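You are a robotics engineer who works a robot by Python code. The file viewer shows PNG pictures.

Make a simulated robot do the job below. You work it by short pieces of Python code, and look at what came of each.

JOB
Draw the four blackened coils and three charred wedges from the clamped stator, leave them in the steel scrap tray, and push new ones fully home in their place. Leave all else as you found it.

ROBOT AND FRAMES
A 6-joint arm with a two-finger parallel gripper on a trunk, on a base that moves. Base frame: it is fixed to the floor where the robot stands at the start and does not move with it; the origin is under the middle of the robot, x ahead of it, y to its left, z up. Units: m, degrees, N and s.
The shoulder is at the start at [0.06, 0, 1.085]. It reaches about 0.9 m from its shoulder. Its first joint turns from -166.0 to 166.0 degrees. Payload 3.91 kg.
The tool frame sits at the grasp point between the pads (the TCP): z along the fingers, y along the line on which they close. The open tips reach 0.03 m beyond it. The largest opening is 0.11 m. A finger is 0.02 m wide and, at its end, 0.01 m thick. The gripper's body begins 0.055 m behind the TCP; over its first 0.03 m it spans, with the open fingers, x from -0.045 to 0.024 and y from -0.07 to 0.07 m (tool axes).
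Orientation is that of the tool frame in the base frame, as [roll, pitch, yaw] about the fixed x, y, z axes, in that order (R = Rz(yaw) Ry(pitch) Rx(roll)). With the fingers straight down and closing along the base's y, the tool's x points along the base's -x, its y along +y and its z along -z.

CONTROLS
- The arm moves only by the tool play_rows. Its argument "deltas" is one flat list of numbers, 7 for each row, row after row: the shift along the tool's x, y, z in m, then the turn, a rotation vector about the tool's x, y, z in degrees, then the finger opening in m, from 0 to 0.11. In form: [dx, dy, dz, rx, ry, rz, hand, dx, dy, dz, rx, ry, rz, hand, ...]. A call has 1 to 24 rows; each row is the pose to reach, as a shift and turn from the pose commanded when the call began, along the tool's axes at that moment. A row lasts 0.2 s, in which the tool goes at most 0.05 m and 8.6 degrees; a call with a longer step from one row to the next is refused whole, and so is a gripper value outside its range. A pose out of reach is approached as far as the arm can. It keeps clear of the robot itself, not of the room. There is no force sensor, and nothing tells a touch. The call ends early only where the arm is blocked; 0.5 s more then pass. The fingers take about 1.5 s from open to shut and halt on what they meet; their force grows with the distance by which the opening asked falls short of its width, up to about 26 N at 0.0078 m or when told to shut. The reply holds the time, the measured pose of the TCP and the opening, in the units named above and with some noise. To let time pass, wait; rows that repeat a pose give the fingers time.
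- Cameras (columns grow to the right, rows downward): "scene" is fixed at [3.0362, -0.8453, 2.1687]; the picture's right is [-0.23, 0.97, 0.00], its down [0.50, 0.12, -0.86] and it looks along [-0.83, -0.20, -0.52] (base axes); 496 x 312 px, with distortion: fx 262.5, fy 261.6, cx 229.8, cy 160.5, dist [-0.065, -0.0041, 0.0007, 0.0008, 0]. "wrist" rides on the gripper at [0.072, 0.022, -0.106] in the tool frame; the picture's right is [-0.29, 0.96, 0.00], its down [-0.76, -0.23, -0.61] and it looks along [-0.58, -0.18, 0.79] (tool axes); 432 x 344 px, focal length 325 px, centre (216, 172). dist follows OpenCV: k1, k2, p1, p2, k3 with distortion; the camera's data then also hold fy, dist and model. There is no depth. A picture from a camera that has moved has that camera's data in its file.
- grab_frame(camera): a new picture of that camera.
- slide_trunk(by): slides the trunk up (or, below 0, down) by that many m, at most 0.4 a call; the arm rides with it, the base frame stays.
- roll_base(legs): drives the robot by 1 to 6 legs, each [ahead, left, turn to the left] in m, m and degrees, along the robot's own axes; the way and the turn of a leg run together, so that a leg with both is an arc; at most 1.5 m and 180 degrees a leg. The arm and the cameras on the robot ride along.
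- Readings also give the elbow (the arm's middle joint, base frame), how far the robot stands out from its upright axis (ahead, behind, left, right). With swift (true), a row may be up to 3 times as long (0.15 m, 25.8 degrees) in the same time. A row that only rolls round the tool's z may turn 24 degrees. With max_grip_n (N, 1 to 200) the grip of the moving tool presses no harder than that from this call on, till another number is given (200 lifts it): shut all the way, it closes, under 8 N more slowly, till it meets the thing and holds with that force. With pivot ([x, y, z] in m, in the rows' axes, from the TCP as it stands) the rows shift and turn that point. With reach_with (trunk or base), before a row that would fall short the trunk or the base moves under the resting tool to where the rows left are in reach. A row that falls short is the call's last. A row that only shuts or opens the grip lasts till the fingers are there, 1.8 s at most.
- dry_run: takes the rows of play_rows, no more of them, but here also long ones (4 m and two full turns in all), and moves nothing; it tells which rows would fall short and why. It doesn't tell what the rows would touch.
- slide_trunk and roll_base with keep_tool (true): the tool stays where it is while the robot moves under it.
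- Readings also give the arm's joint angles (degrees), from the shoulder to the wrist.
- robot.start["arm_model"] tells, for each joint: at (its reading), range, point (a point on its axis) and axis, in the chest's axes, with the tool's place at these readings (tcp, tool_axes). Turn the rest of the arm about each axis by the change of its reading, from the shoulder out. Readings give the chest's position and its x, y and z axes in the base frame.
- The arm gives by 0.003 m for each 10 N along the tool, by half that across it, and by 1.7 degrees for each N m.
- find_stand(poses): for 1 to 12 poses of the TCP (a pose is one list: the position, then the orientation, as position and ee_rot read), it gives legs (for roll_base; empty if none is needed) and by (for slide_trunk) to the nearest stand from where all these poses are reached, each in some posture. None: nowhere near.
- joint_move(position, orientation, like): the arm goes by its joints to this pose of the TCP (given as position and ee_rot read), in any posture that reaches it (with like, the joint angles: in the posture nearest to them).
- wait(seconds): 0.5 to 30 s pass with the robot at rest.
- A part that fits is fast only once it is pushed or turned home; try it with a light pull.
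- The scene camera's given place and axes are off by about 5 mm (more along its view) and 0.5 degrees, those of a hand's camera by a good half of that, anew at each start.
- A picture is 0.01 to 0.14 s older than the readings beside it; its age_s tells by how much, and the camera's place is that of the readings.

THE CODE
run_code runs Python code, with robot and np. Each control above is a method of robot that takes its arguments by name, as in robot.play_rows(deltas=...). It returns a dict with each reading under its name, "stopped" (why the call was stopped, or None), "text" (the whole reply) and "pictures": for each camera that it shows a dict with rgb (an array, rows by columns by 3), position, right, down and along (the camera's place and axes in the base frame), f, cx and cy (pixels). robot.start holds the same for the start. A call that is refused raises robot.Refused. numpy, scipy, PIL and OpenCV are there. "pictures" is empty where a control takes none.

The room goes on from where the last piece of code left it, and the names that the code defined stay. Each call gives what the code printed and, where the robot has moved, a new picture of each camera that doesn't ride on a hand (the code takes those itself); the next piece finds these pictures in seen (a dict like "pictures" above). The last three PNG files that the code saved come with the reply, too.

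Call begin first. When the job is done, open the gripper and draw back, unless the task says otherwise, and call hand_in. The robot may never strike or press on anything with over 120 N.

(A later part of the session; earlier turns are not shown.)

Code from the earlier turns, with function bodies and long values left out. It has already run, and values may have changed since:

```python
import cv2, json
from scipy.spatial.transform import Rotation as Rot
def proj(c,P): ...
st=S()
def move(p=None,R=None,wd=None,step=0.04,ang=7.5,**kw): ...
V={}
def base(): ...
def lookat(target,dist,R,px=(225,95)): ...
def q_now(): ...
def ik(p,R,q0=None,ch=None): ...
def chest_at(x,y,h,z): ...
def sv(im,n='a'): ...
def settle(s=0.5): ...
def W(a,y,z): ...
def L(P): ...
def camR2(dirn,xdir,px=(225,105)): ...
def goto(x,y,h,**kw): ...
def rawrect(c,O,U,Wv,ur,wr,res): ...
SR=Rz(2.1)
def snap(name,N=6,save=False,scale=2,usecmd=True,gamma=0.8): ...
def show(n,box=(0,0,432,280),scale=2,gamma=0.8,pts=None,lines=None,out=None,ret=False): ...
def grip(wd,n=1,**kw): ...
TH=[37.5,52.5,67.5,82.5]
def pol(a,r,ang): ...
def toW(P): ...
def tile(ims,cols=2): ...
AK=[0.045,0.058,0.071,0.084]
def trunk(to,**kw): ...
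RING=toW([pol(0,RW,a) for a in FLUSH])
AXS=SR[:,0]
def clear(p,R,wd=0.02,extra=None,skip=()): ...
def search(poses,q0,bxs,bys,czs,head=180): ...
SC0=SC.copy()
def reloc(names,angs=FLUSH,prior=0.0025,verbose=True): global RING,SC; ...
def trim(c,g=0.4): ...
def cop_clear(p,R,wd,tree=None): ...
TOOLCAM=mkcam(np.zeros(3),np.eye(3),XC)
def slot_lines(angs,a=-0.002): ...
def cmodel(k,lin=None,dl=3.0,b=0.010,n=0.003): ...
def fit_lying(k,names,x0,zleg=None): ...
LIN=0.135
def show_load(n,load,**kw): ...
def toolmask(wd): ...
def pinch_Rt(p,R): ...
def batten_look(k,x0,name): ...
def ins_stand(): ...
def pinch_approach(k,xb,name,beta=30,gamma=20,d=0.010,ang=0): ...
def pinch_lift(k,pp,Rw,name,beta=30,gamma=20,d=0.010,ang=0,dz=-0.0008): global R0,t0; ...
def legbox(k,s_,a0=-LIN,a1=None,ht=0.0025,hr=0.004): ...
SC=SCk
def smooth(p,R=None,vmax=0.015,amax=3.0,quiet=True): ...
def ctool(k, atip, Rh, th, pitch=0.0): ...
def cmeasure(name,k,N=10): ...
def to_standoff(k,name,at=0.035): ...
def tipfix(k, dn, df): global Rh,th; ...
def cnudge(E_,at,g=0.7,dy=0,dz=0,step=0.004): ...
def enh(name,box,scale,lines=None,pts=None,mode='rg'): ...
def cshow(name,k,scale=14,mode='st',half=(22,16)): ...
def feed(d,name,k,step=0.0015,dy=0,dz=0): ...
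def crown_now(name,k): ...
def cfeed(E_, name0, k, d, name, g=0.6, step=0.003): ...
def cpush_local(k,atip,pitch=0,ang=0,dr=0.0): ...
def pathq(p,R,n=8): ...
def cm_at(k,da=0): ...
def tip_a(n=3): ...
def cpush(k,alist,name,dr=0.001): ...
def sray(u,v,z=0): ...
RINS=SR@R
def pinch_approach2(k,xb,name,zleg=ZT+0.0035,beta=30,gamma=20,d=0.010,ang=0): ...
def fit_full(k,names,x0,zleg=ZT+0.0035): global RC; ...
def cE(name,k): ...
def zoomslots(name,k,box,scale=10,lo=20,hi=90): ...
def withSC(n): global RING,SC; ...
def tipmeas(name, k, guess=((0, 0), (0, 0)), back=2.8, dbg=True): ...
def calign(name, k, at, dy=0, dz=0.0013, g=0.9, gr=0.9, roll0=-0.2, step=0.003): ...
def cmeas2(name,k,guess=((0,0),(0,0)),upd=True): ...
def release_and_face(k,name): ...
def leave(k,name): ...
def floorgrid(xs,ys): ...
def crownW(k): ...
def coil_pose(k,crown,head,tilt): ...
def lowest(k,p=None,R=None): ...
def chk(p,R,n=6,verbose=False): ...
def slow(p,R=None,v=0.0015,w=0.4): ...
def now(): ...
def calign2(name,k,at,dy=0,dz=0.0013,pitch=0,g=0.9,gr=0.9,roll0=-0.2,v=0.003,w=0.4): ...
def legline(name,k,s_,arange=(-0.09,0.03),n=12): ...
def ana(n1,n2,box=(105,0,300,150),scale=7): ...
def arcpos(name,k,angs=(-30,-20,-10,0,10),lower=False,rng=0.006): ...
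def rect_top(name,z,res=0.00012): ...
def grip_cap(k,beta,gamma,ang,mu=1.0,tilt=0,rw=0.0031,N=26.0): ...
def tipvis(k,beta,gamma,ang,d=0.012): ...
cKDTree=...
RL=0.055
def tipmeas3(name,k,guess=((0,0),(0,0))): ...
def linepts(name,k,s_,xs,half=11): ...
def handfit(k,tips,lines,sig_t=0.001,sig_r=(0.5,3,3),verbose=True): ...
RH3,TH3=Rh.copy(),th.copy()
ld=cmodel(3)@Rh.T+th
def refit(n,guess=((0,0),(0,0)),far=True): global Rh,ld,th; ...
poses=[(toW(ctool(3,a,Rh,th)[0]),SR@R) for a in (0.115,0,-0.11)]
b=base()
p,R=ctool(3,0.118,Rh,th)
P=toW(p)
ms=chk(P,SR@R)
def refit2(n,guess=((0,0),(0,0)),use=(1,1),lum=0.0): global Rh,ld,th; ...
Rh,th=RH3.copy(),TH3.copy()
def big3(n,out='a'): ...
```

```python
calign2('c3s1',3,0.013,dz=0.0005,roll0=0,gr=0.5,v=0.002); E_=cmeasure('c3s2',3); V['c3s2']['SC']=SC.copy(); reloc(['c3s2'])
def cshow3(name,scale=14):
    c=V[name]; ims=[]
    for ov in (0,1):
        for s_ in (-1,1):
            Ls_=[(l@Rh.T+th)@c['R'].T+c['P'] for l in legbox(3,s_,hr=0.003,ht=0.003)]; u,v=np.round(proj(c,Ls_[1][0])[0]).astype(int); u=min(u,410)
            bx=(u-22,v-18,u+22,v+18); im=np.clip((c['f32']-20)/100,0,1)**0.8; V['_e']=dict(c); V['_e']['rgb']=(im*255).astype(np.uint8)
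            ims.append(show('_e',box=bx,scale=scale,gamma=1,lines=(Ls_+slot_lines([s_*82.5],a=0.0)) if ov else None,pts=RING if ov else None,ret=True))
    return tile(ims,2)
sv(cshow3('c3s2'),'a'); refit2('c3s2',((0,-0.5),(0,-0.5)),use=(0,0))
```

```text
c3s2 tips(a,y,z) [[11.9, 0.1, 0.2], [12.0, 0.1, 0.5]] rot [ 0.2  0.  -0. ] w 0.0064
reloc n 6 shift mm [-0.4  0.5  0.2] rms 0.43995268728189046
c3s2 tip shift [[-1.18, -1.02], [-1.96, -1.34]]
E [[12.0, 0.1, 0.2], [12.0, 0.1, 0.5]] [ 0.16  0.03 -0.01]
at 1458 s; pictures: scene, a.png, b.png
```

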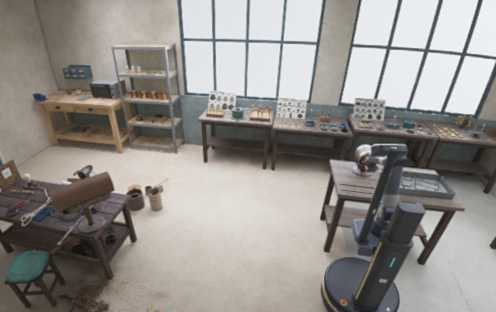

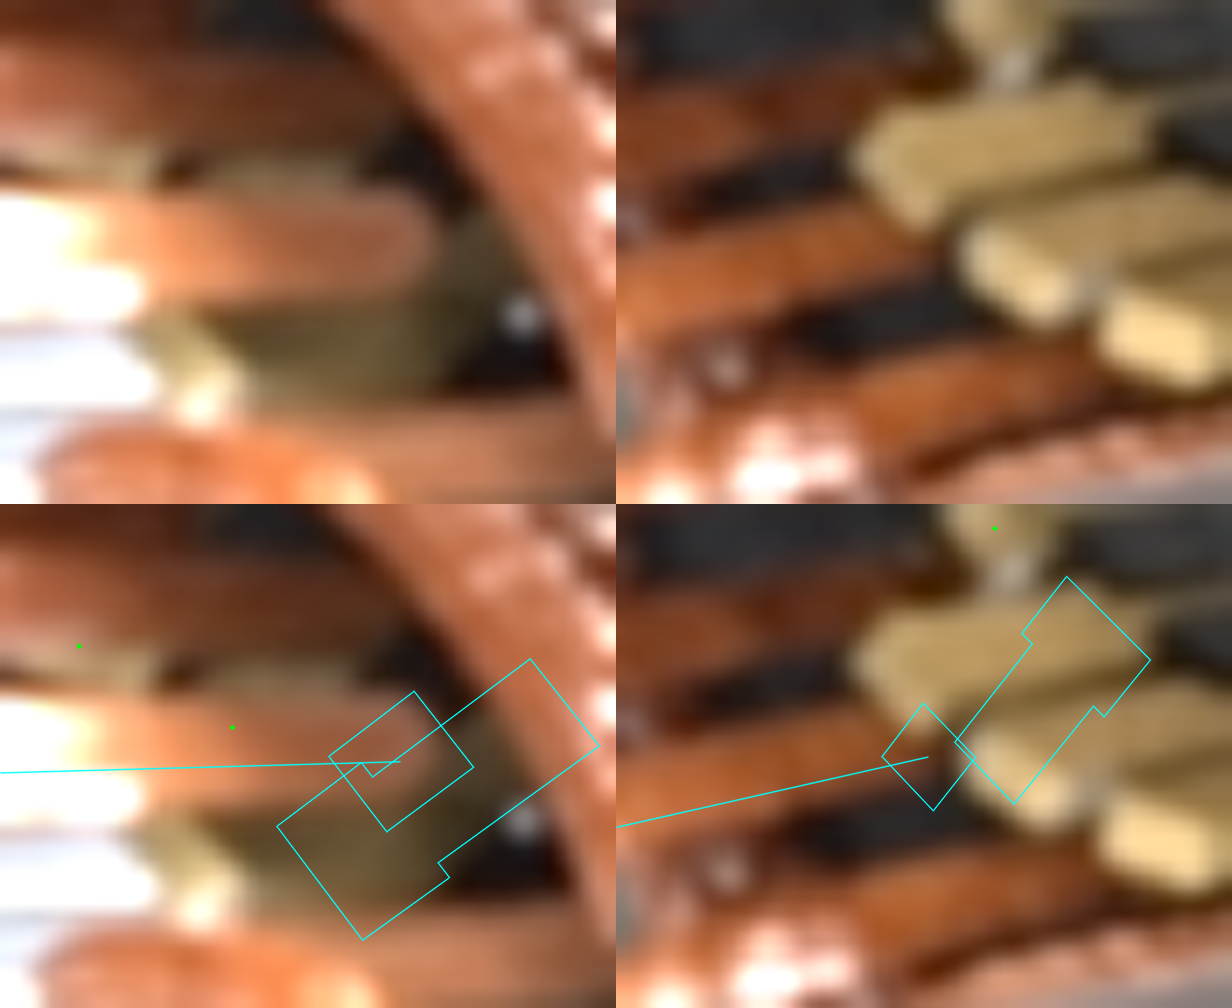

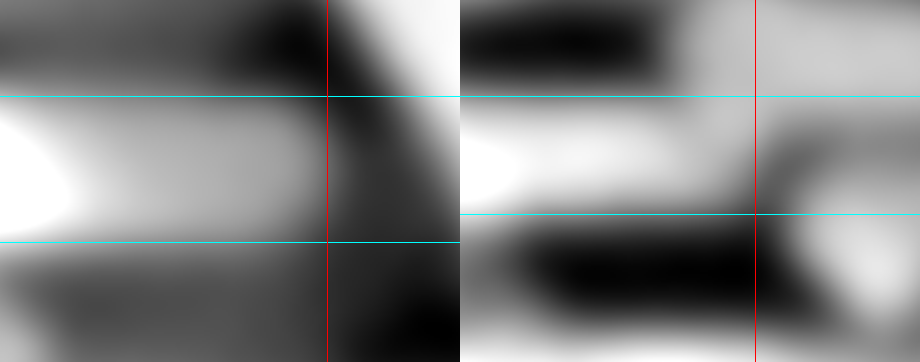

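```python
def refit3(n,guess=((0,0),(0,0)),xn=(-0.125,-0.118),xf=(-0.122,-0.114),usetip=True):
    global Rh,th,ld
    tips,ims=tipmeas3(n,3,guess); ln=linepts(n,3,-1,xn,6)+linepts(n,3,1,xf,6); print([l[2] for l in ln])
    old=proj(TOOLCAM,np.array([pol(-LIN,RL,s_*TH[3]) for s_ in (-1,1)])@Rh.T+th); print('near tip shift',np.round(tips[0]-old[0],2))
    Rh,th=handfit(3,[tips[0] if usetip else None,None],ln,sig_r=(0.6,0.6,0.6),sig_t=0.0003); ld=cmodel(3)@Rh.T+th
    print('E',np.round(cE(n,3)*1e3,1).tolist(),np.round(np.degrees(Rot.from_matrix(SR.T@V[n]['R']@Rh).as_rotvec()),2))
refit3('c3s2',((-1,-1),(-1,-1.5)))
calign2('c3s2',3,0.0045,dz=0.0007,roll0=0,gr=0.8,v=0.002); E_=cmeasure('c3s3',3); V['c3s3']['SC']=SC.copy(); reloc(['c3s3']); sv(cshow3('c3s3'),'a')
```

```text
[7.4, 7.4, 6.1, 6.2]
near tip shift [-1.16 -1.  ]
handfit [-0.39 -0.32 -0.05 -0.    0.   -0.02] res [-0.  -0.   0.   0.  -0.1 -0.1]
E [[12.1, 0.1, -1.1], [12.2, 0.1, -1.5]] [-0.22 -0.29 -0.06]
c3s3 tips(a,y,z) [[6.0, -1.3, 0.7], [5.1, -1.3, 0.8]] rot [0.1 0.1 0.4] w 0.0064
reloc n 7 shift mm [-1.8  0.   0.6] rms 0.3851406740687091
at 1460 s; pictures: scene, a.png
```

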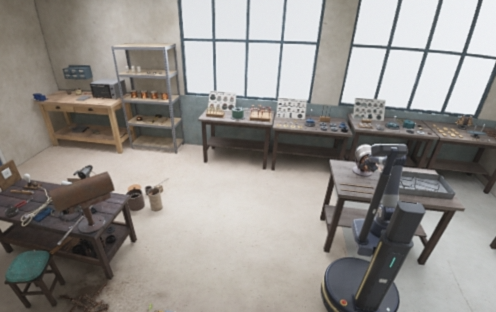

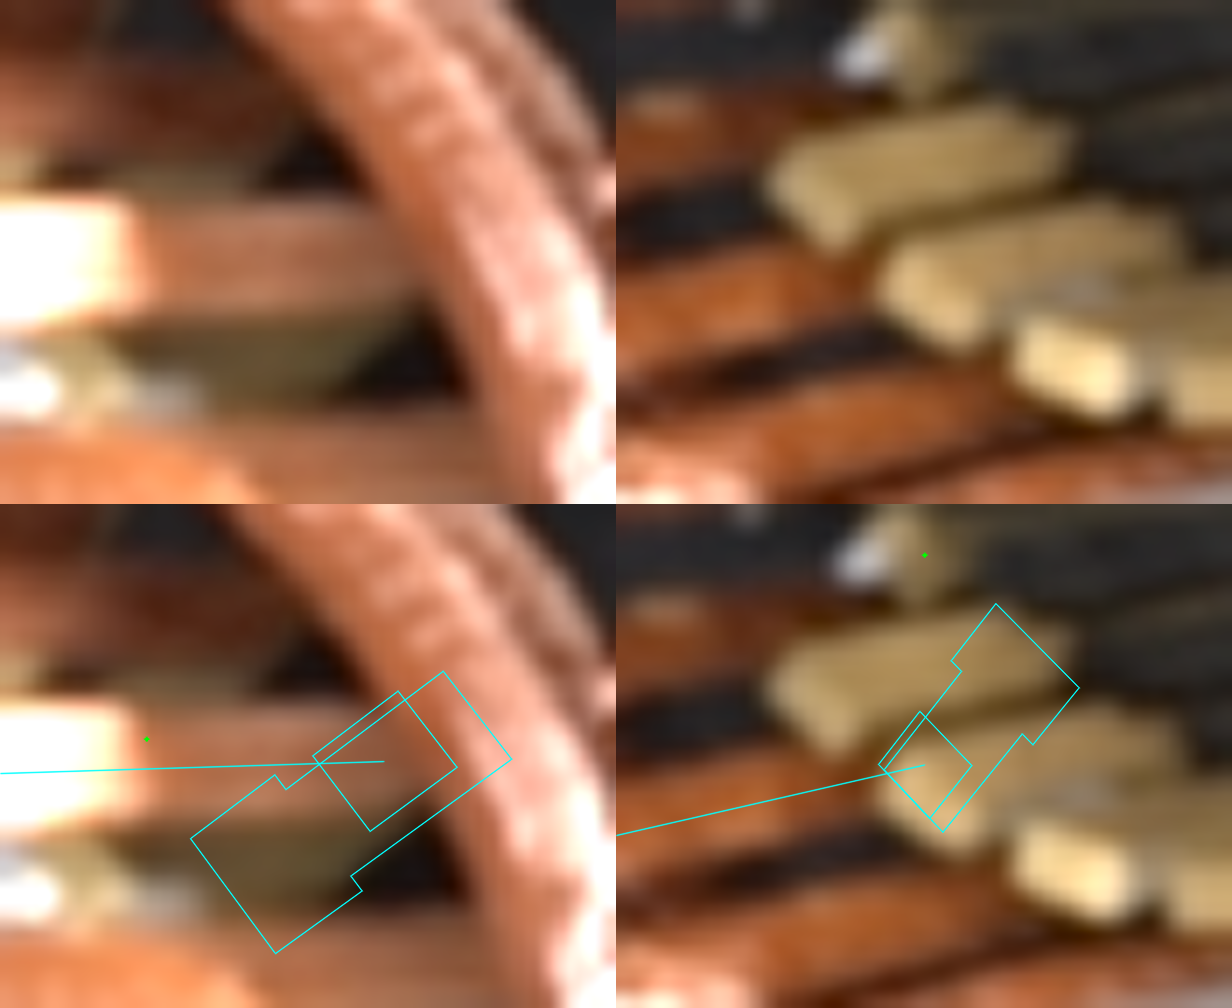

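```python
calign2('c3s3',3,0.0035,dz=0.0008,roll0=0,gr=0,g=0.7,v=0.002); E_=cmeasure('c3s4',3); V['c3s4']['SC']=SC.copy()
m=E_.mean(0); E_=feed(m[0]+0.004,'c3s5',3,dy=-0.5*m[1],dz=-0.5*(m[2]-0.0009))
sv(cshow3('c3s5'),'a'); sv(ana('c3s4','c3s5',box=(200,70,432,210),scale=6),'b')
```

```text
c3s4 tips(a,y,z) [[2.5, -0.3, 2.0], [1.7, -0.3, 2.2]] rot [0.1 0.  0.4] w 0.0064
dev mm [-1.1 -1.  -0.5] w 0.0064
c3s5 tips(a,y,z) [[-3.2, -1.7, 1.0], [-4.0, -1.7, 1.0]] rot [0.  0.1 0.4] w 0.0064
at 1464 s; pictures: scene, a.png, b.png
```

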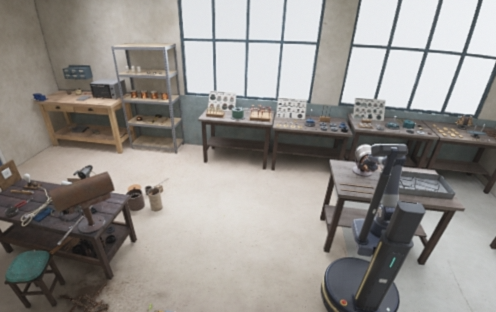

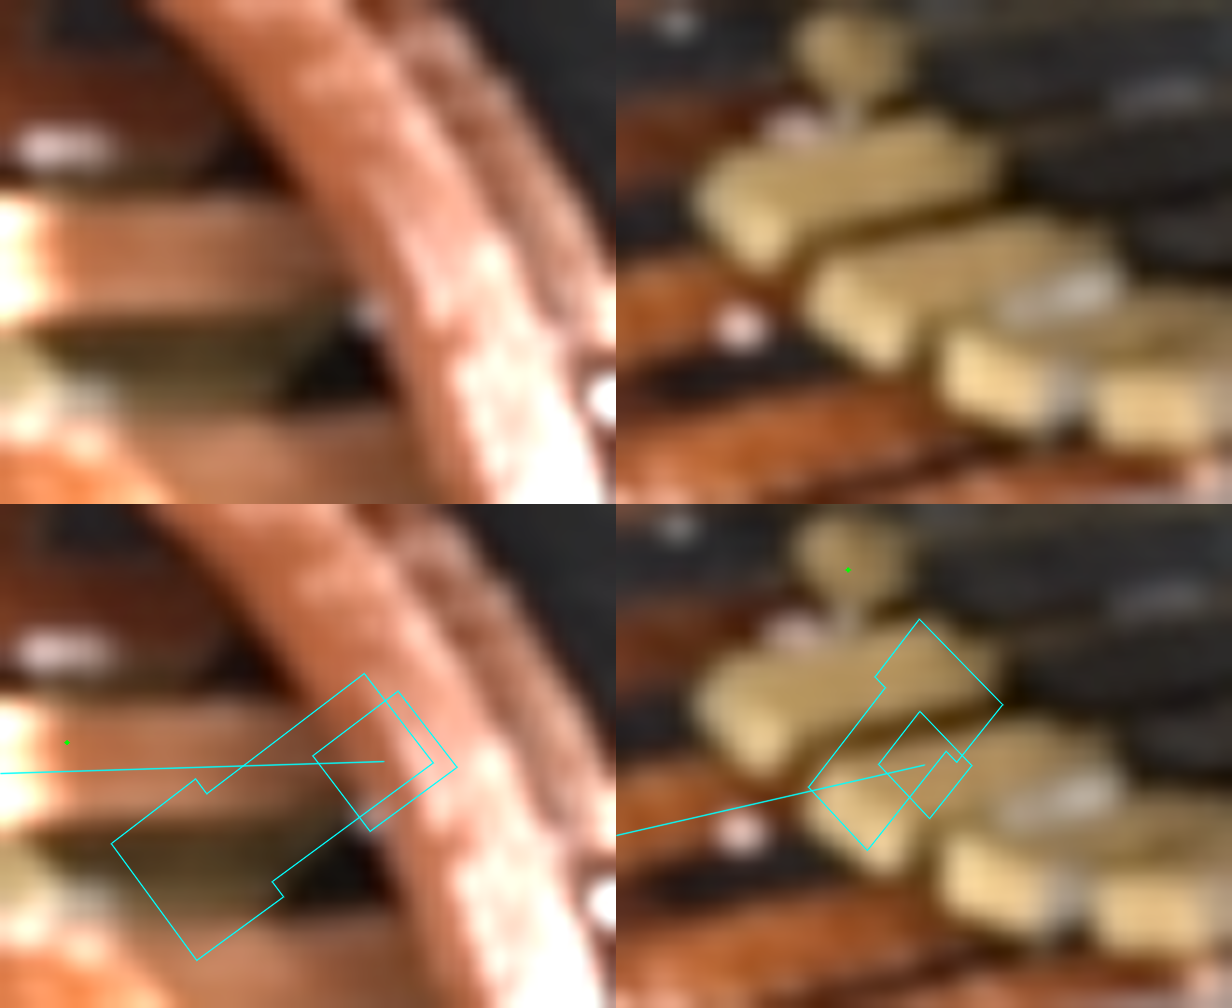

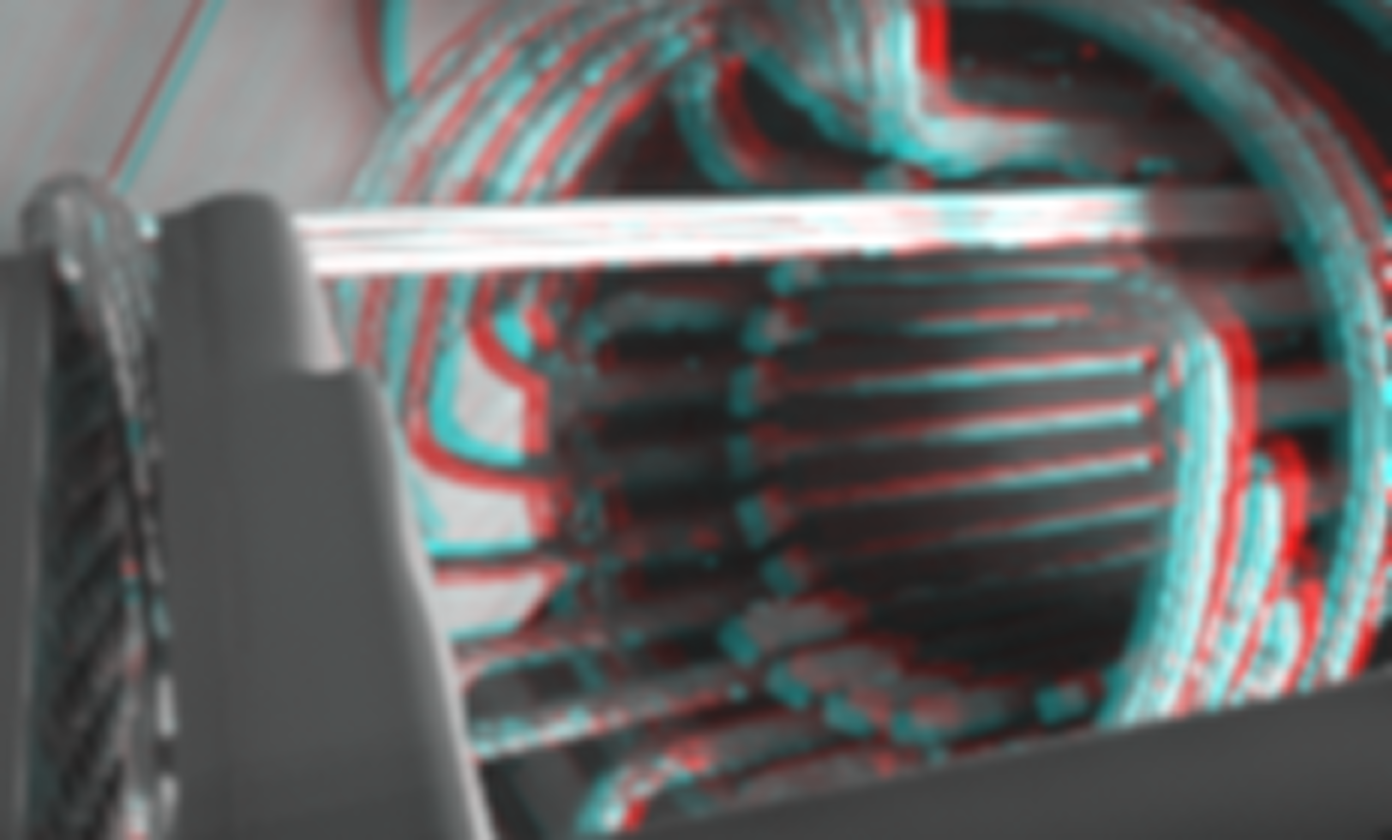

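```python
E_=feed(0.007,'c3s6',3,dy=0.0007); assert E_[:,0].mean()<-0.008
E_=cfeed(E_,'c3s6',3,0.015,'c3s7',g=0.3,step=0.002); assert E_[:,0].mean()<-0.021
E_=cfeed(E_,'c3s7',3,0.025,'c3s8',g=0.3)
sv(ana('c3s5','c3s8',box=(200,70,432,210),scale=6),'b')
for at in (-0.09,-0.10,-0.11,-0.12):
    p,R=ctool(3,at,Rh,th); tr=cKDTree(np.vstack([cmodel(j) for j in range(3)])); print(at,cop_clear(toW(p),SR@R,0.016),cop_clear(toW(p),SR@R,0.016,tr),clear(toW(p),SR@R,0.016,skip=('head',))[:2])
```

```text
dev mm [ 0.3 -0.3 -0.7] w 0.0064
c3s6 tips(a,y,z) [[-7.1, -2.2, 1.7], [-7.9, -2.2, 1.8]] rot [0.  0.  0.4] w 0.0064
Traceback (most recent call last):
  File "code192", line 1, in <module>
    E_=feed(0.007,'c3s6',3,dy=0.0007); assert E_[:,0].mean()<-0.008
                                              ^^^^^^^^^^^^^^^^^^^^^
AssertionError
at 1468 s; pictures: scene
```

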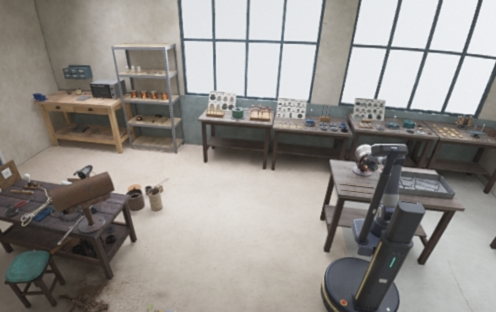

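```python
for n in ('c3s2','c3s3','c3s4','c3s5','c3s6'):
    reloc([n]); print(n,np.round(SR.T@((V[n]['tp']+V[n]['kp'])/2-SC0)*1e3,1),np.round(SR.T@(V[n]['cp']-SC0)*1e3,1))
sv(cshow3('c3s6'),'a'); sv(ana('c3s5','c3s6',box=(200,70,432,210),scale=6),'b')
```

```text
reloc n 6 shift mm [-0.4  0.5  0.2] rms 0.44192984173199196
c3s2 [239.2 -63.7  46.7] [239.8 -62.9  47.1]
reloc n 7 shift mm [-1.8  0.   0.6] rms 0.3858883198236837
c3s3 [232.  -63.8  47.4] [232.4 -62.9  47.8]
reloc n 7 shift mm [-0.4  0.9 -0.4] rms 0.5393130104916884
c3s4 [230.  -61.4  48.3] [230.3 -62.   47.8]
reloc n 8 shift mm [-1.1  1.5 -0.1] rms 0.5736705743375894
c3s5 [223.5 -62.8  46.8] [224.2 -61.9  47.2]
reloc n 8 shift mm [-3.3  2.9 -1.3] rms 0.5999129425740708
c3s6 [217.8 -61.8  46.6] [217.2 -61.2  47.2]
at 1468 s; pictures: a.png, b.png
```

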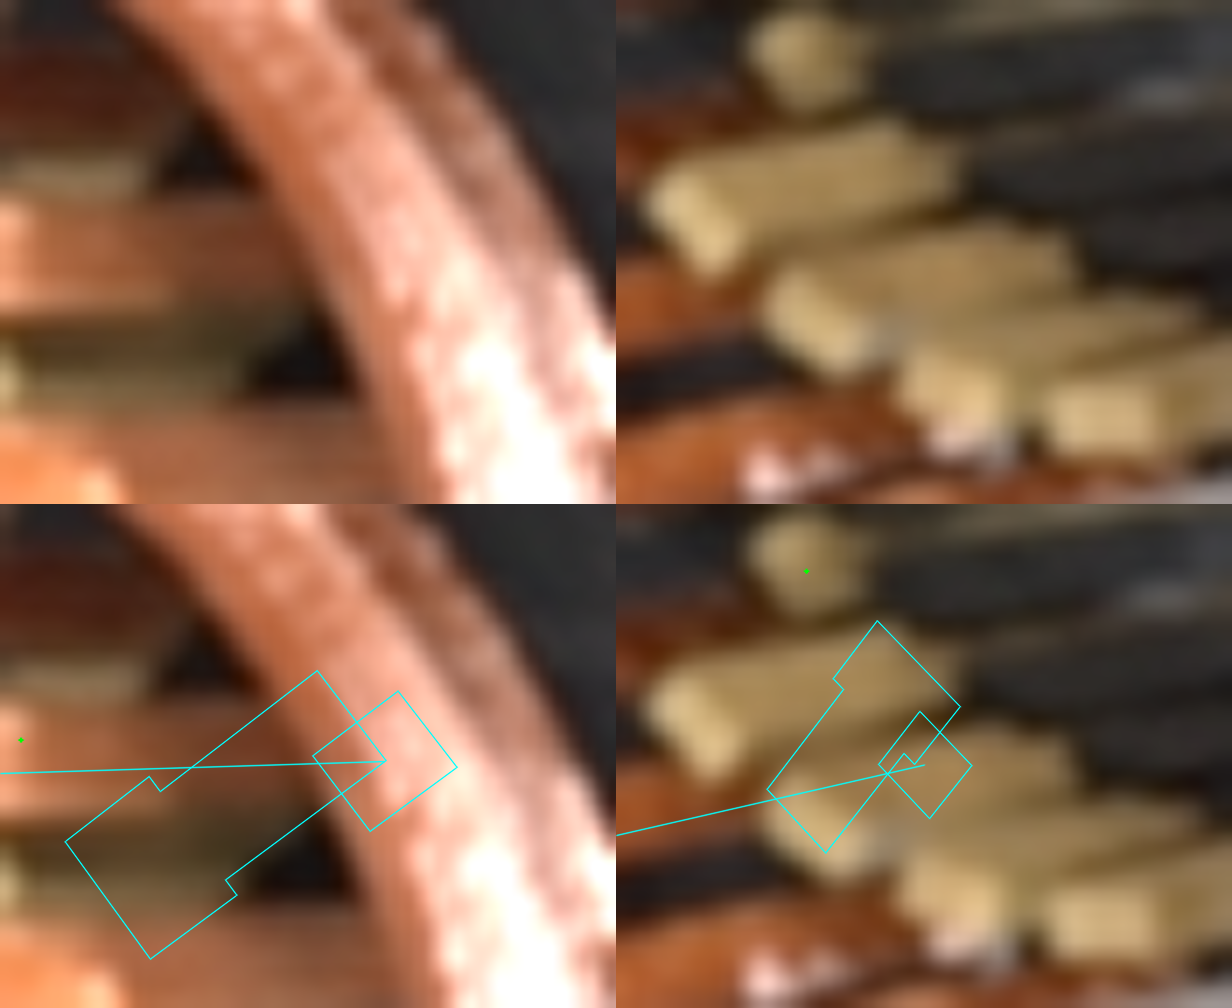

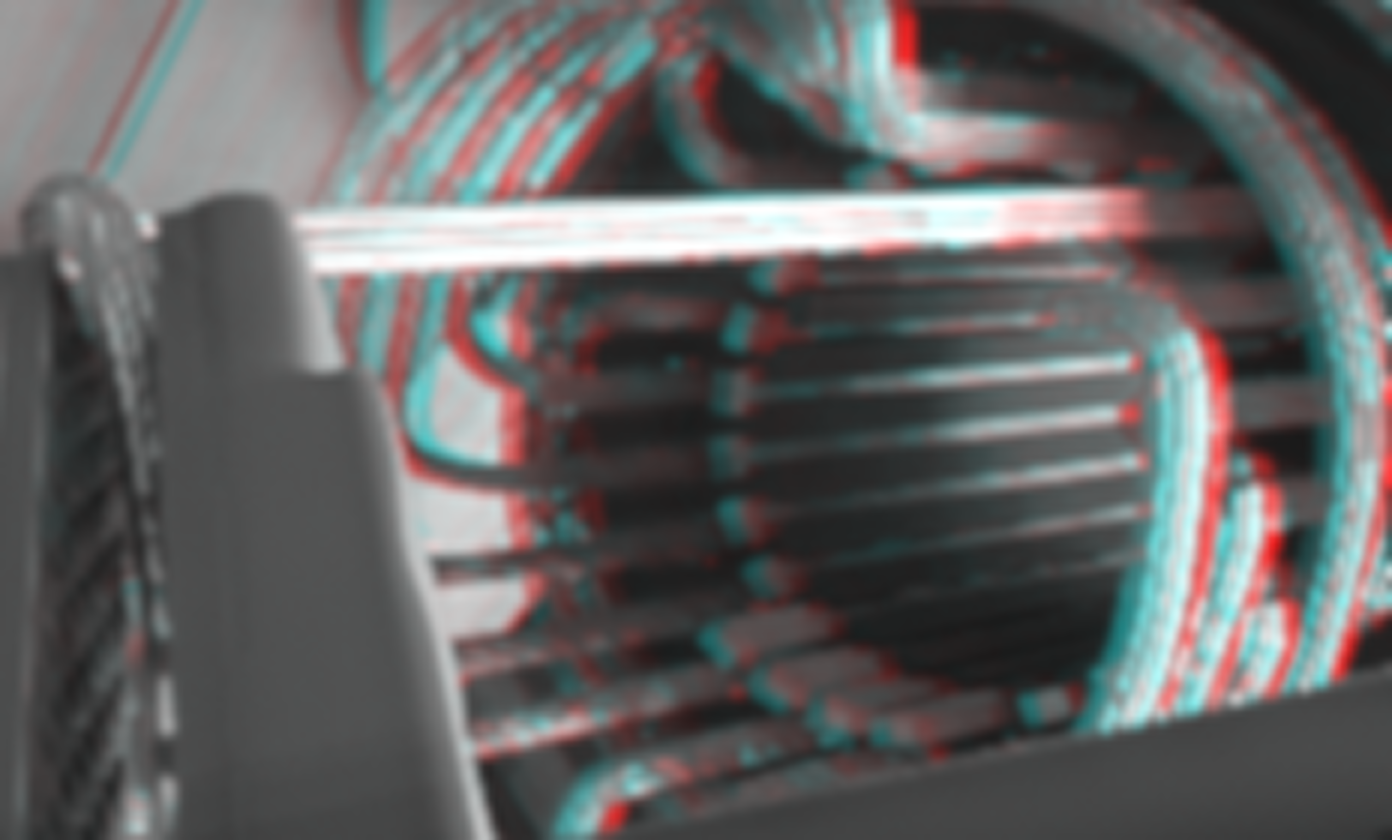

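```python
def handa(n): return (SR.T@((V[n]['tp']+V[n]['kp'])/2-SC0))[0]
E_=feed(0.010,'c3s7',3,step=0.002,dy=0.0003); print(handa('c3s6')-handa('c3s7')); assert handa('c3s6')-handa('c3s7')>0.0075
E_=cfeed(E_,'c3s7',3,0.025,'c3s8',g=0.25); print(handa('c3s7')-handa('c3s8'))
sv(ana('c3s6','c3s8',box=(200,70,432,210),scale=6),'b')
tr=cKDTree(np.vstack([cmodel(j) for j in range(3)]))
for at in (-0.08,-0.09,-0.10,-0.11):
    p,R=ctool(3,at,Rh,th); print(at,cop_clear(toW(p),SR@R,0.016),cop_clear(toW(p),SR@R,0.016,tr),clear(toW(p),SR@R,0.016,skip=('head',))[:2])
```

```text
dev mm [-0.1  0.  -0.6] w 0.0064
c3s7 tips(a,y,z) [[-18.4, -1.1, 1.0], [-19.2, -1.1, 1.1]] rot [0.1 0.  0.4] w 0.0064
0.011044491272465012
dev mm [-0.7  0.9  0.2]
c3s8 tips(a,y,z) [[-43.7, -2.0, 2.3], [-44.5, -2.0, 2.4]] rot [0.1 0.1 0.4] w 0.0064
crown [175.   -0.5   2. ]
0.02541295607811553
-0.08 49.9 39.3 [(106, 'fing', 'stator'), (120, 'body', 'stator')]
-0.09 43.8 29.3 [(96, 'fing', 'stator'), (112, 'body', 'stator')]
-0.1 38.5 19.3 [(86, 'fing', 'stator'), (104, 'body', 'stator')]
-0.11 33.5 9.4 [(76, 'fing', 'stator'), (97, 'body', 'stator')]
at 1475 s; pictures: scene, b.png
```

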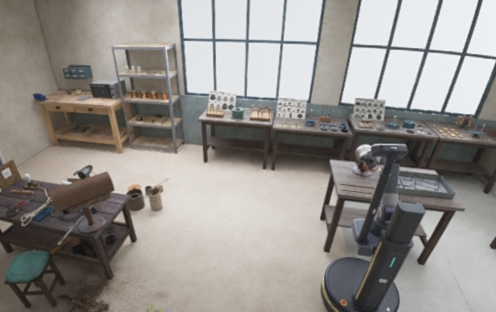

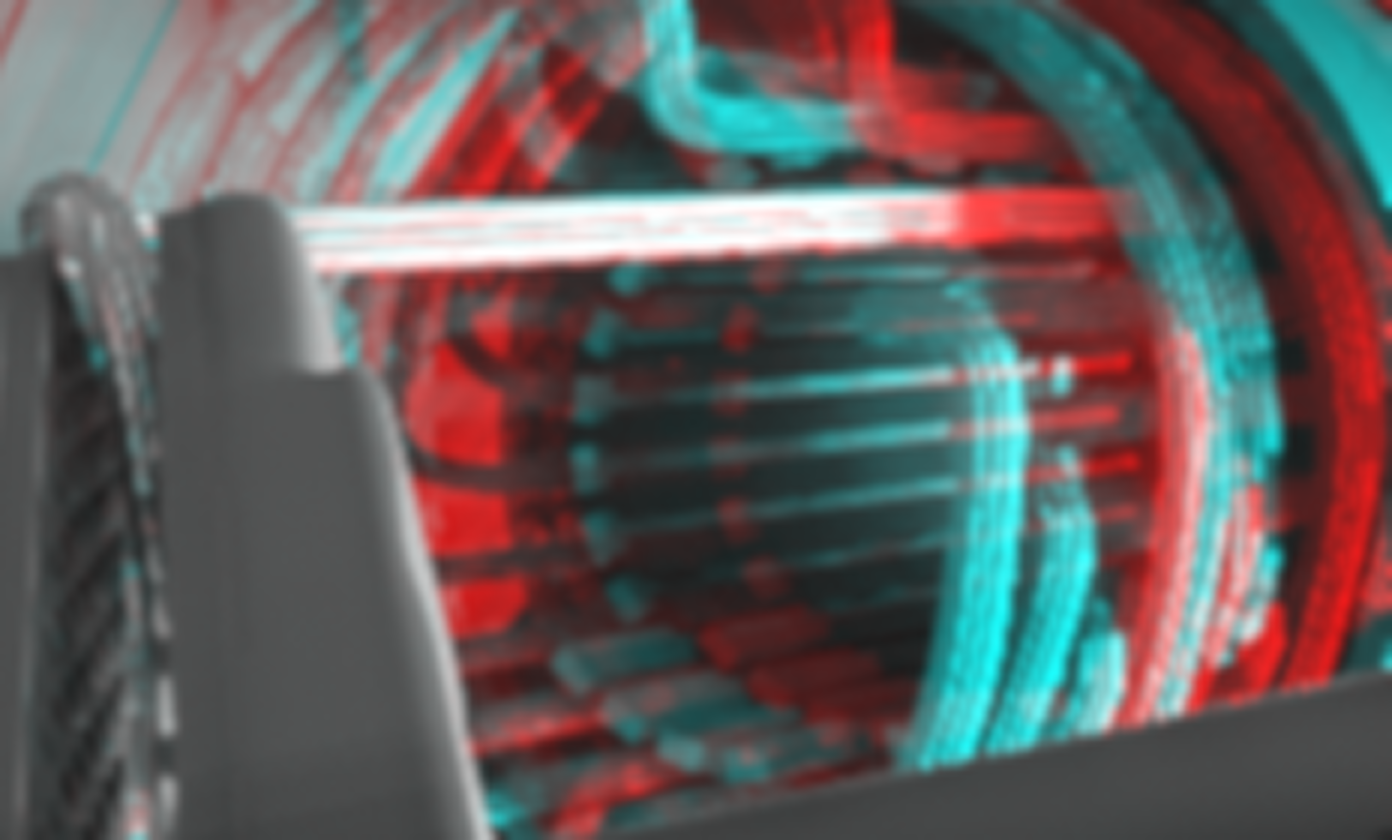

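```python
E_=cfeed(E_,'c3s8',3,0.032,'c3s9',g=0.2); assert handa('c3s8')-handa('c3s9')>0.028
d=handa('c3s9')-(handa('c3s3')-0.005-0.109); print(d)
E_=feed(d,'c3s10',3,step=0.003); print(handa('c3s9')-handa('c3s10'))
grip(0.016); settle(); snap('p3rel')
move(st.p-st.R[:,2]*0.035,step=0.006,quiet=True); move(st.p-st.R[:,2]*0.03+0.03*AXS,quiet=True); settle(); snap('p3back')
sv(tile([show(n,box=(130,0,432,230),scale=3,ret=True) for n in ('p3rel','p3back')]),'a')
b=base(); p,R=cpush_local(3,AK[3]+0.06,0)
for cz in (0.80,0.86,0.92,0.98):
    for by in (b[1],-0.17,-0.25): print(cz,by,np.round(ik(toW(p),SR@R,[14,31,85,146,30,31],chest_at(b[0],by,180,cz))[0]))
print(q_now())
```

```text
dev mm [0.8 0.1 0.2]
c3s9 tips(a,y,z) [[-77.3, 1.3, 0.6], [-77.0, 1.3, 0.6]] rot [ 0.  -0.2 -0.1] w 0.0064
crown [141.7   0.9   1.2]
0.032433742744907804
dev mm [ 0.6 -0.8  0.1] w 0.0064
c3s10 tips(a,y,z) [[-109.1, 0.8, -0.5], [-108.7, 0.8, -0.2]] rot [ 0.2 -0.2 -0.2] w 0.0064
0.03266012068227479
0.8 -0.0897 [  6.  18.  91. 156.  20.  23.]
0.8 -0.17 [ 17.  20.  88. 131.  26.  46.]
0.8 -0.25 [ 27.  25.  82. 116.  33.  59.]
0.86 -0.0897 [  6.  22.  96. 163.  30.  15.]
0.86 -0.17 [ 17.  25.  93. 143.  34.  32.]
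0.86 -0.25 [ 27.  29.  87. 128.  38.  46.]
0.92 -0.0897 [  7.  28. 100. 164.  39.  12.]
0.92 -0.17 [ 17.  31.  97. 150.  42.  23.]
0.92 -0.25 [ 27.  34.  91. 135.  45.  35.]
0.98 -0.0897 [  8.  36. 102. 164.  49.  11.]
0.98 -0.17 [ 17.  38.  99. 154.  50.  17.]
0.98 -0.25 [ 27.  41.  93. 141.  51.  27.]
[ -7.   29.2  71.  -16.5  50.1  66.6]
at 1488 s; pictures: scene, a.png
```

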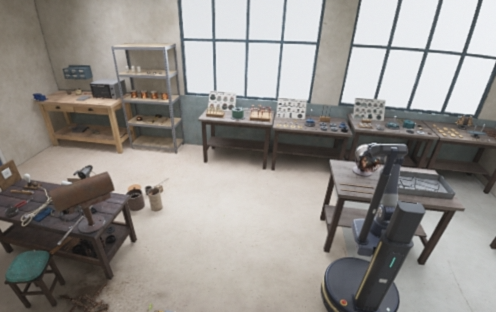

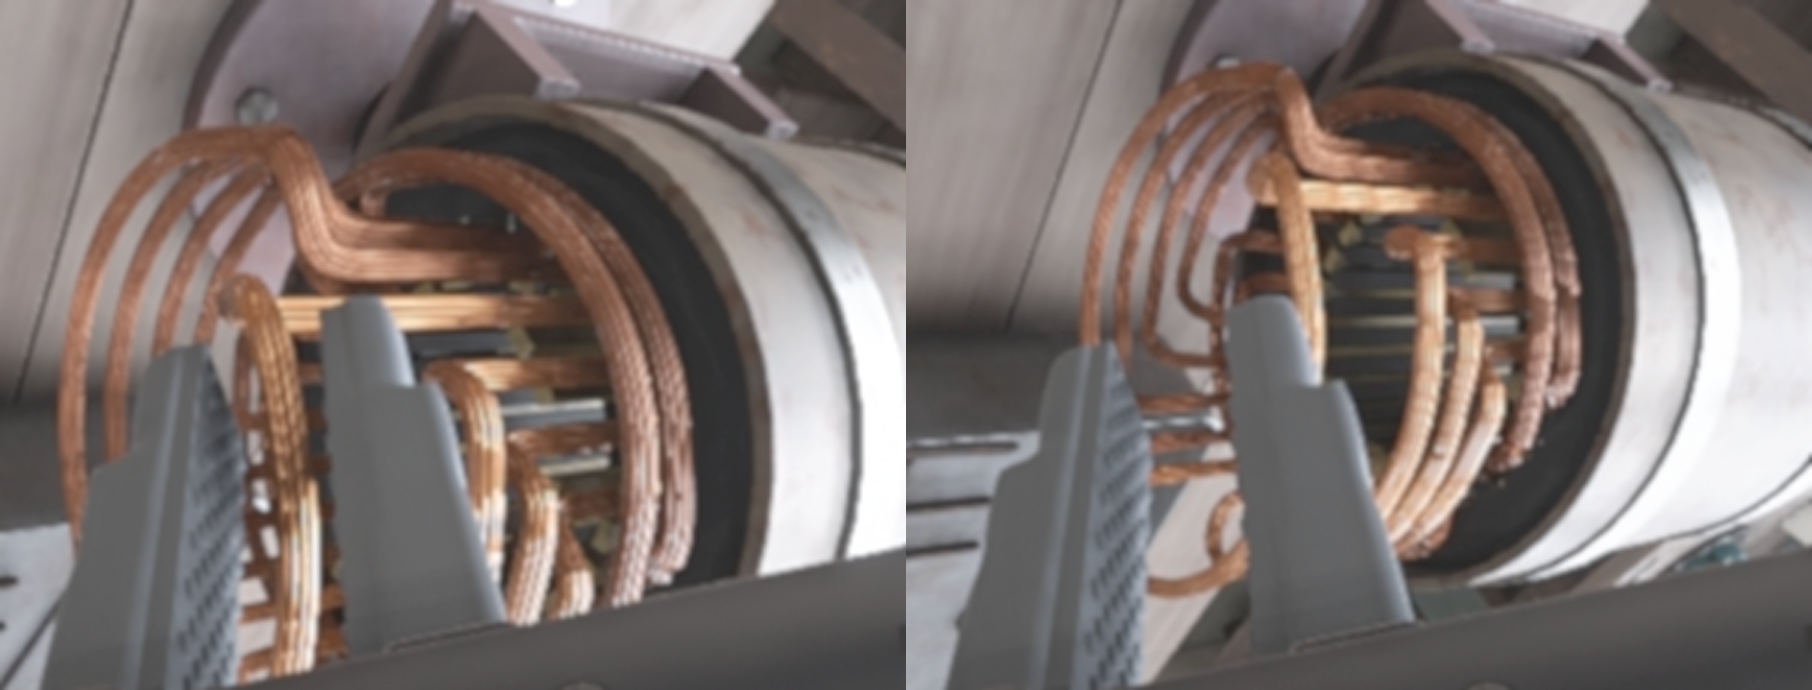

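```python
move(st.p+[0.04,0,0.05],quiet=True); ms=chk(np.array([0.99,-0.05,1.10]),RINS); assert min(ms)>5; move([0.99,-0.05,1.10],RINS,wd=0.0,quiet=True)
goto(1.585,-0.18,180); trunk(0.86,keep_tool=True)
p,R=cpush_local(3,0.155,0); ms=chk(toW(p),SR@R); assert min(ms)>5
move(toW(p),SR@R,step=0.02,ang=6,quiet=True); settle(); c=snap('p3f',N=10); trim(c,0.6); reloc(['p3f'])
show('p3f',scale=3,lines=[cm_at(3,0.026),cm_at(2)],pts=RING,out='a')
```

```text
q [17. 17. 90. 61. 41. 23.] margins [32, 30, 29, 29, 29, 29]
base [1.587, -0.1813, -179.4] None
t 1492.2 p [0.9939, -0.1406, 1.1003] e [122.4, -10.7, -70.9] w 0.0001 j [18.9, 17.8, 0.0, 89.5, 62.0, 42.7, 22.0] stop None
chest [1.5859, -0.186, 0.8606]
t 1494.6 p [0.9941, -0.1406, 1.1008] e [122.4, -10.7, -70.9] w 0.0001 j [18.9, 13.8, 0.0, 73.2, 47.2, 54.6, 44.0] stop None
q [ 20.  24.  94. 140.  35.  34.] margins [27, 28, 30, 29, 28, 24]
reloc n 5 shift mm [ 0.4  0.1 -1.5] rms 0.5000227718945679
at 1499 s; pictures: scene, a.png
```

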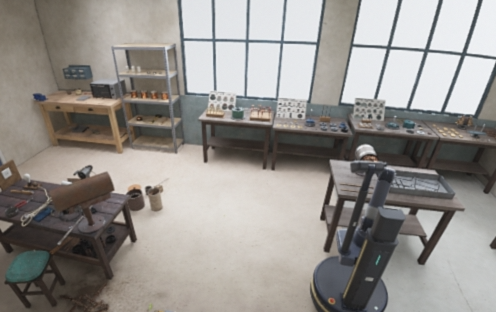

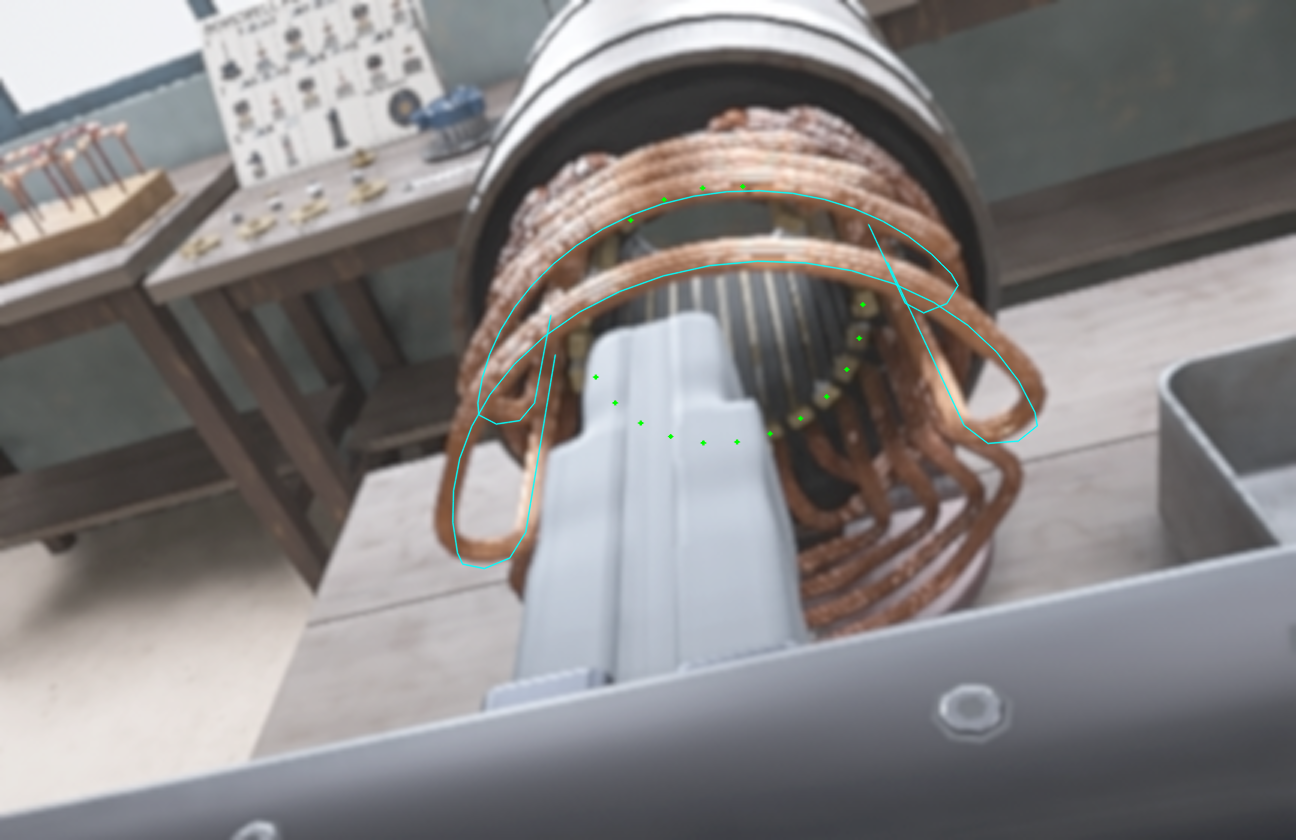

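```python
cpush(3,[0.118,0.108,0.101,0.095,0.091,0.088,0.085,0.082],'p3_')
```

```text
cmd 118.0 meas [117.1  -0.5  70.2] dev -0.9
cmd 108.0 meas [109.6   0.   69.7] dev 1.6
cmd 101.0 meas [100.2  -0.9  69.4] dev -0.8
cmd 95.0 meas [95.5 -0.4 69.4] dev 0.5
cmd 91.0 meas [91.4 -0.1 70. ] dev 0.4
cmd 88.0 meas [88.8 -0.4 68.2] dev 0.8
cmd 85.0 meas [87.1  1.2 71.4] dev 2.1
cmd 82.0 meas [87.   1.3 71.5] dev 5.0
at 1515 s; pictures: scene, a.png
```

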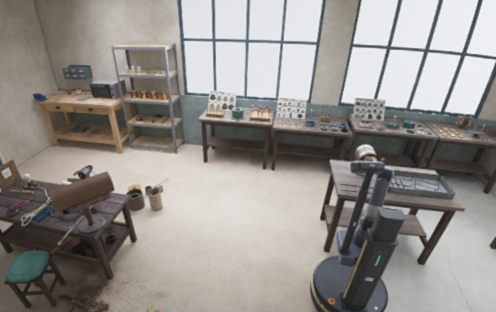

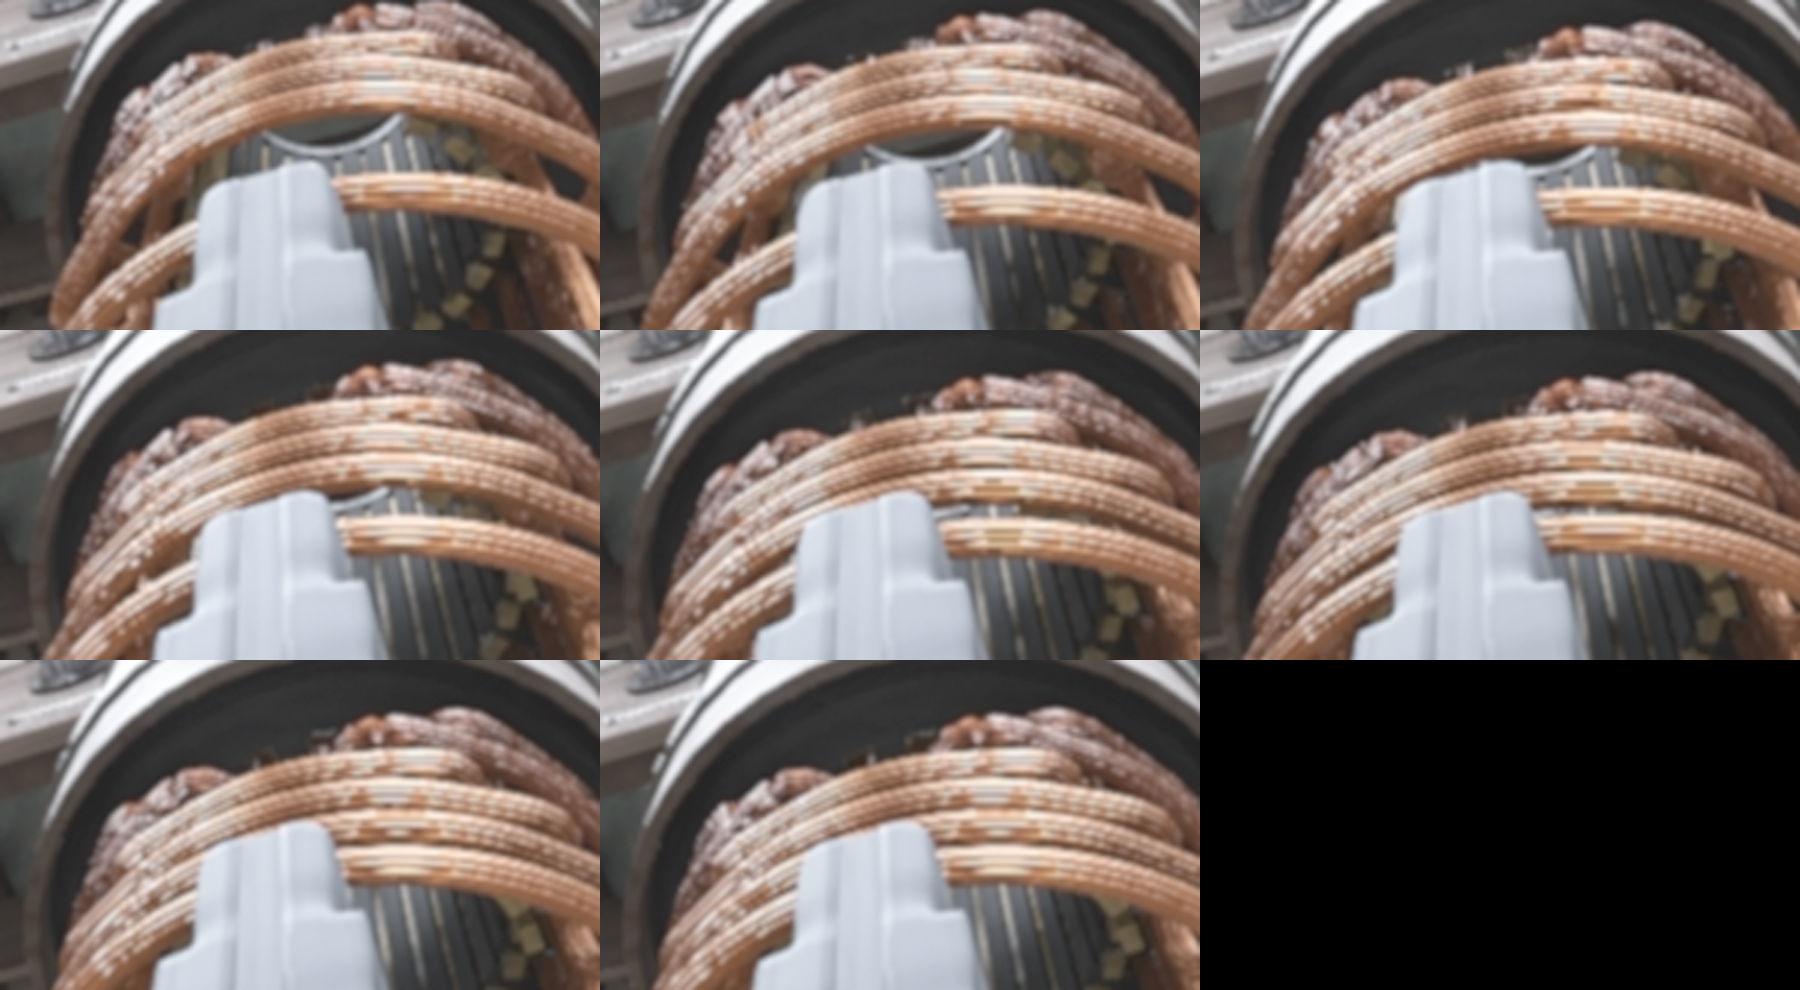

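```python
leave(3,'p3z')
move([1.02,-0.08,1.08],quiet=True); move([1.02,-0.10,1.16],RINS,quiet=True); trunk(1.05); goto(1.47,-0.17,180)
Rv=camR2([-0.03,0,-1],[0,-1,0],(225,70)); pv=lookat(W(0.066,0,0.069),0.24,Rv,(225,70)); print(clear(pv,Rv,0.0))
ms=chk(pv+[0,0,0.03],Rv); assert min(ms)>0
move(pv+[0,0,0.03],Rv,wd=0.05,quiet=True); move(pv,Rv,quiet=True); settle(); snap('top4',N=10)
for k in range(4): print(k,[tuple(map(float,x)) for x in arcpos('top4',k,angs=(-45,-30,-20,-10,0,10,20) if k else (-25,-10,0,10,20))])
im,UU,WW=rawrect(V['top4'],W(0,0,0.0688),SR[:,0],SR[:,1],(-0.005,0.11),(-0.075,0.075),0.00014)
for a in AK: x=int((a+0.005)/0.00014); cv2.line(im,(x,0),(x,im.shape[0]),(0,255,255),1)
sv(im,'b')
```

```text
reloc n 5 shift mm [ 0.7 -1.2 -1.1] rms 0.37261553888886717
chest [1.5844, -0.187, 1.0475]
t 1524.2 p [1.0201, -0.0996, 1.3496] e [122.1, -11.0, -71.4] w 0.0001 j [26.3, 12.6, 0.0, 64.6, 47.1, 66.2, 46.8] stop None
base [1.4657, -0.168, 179.8] None
t 1525.7 p [0.9034, -0.0809, 1.3488] e [122.3, -10.9, -72.0] w 0.0001 j [26.3, 12.7, 0.0, 64.5, 47.1, 66.2, 46.9] stop None
[(81, 'fing', 'head'), (92, 'fing', 'stator'), (159, 'body', 'stator'), (164, 'body', 'head')]
q [ 20.  48.  31.  21. 102.  74.] margins [28, 33, 34, 28, 21, 13]
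0 [(-1.1, 5.8), (-1.3, 5.9), (-1.0, 5.9), (-0.9, 6.3), (-0.8, 6.4)]
1 [(-0.8, 3.4), (-1.1, 5.9), (-1.3, 5.7), (-1.1, 5.8), (-1.0, 5.8), (-0.9, 6.0), (-0.9, 5.9)]
2 [(-2.0, 4.0), (-1.2, 5.6), (-1.0, 5.7), (-0.9, 5.7), (-0.9, 5.8), (-0.7, 6.0), (-0.6, 5.9)]
3 [(-1.2, 4.9), (-1.3, 5.6), (-1.1, 5.9), (-1.2, 6.0), (-1.0, 6.0), (-0.7, 6.3), (-0.7, 6.0)]
at 1529 s; pictures: scene, a.png, b.png
```

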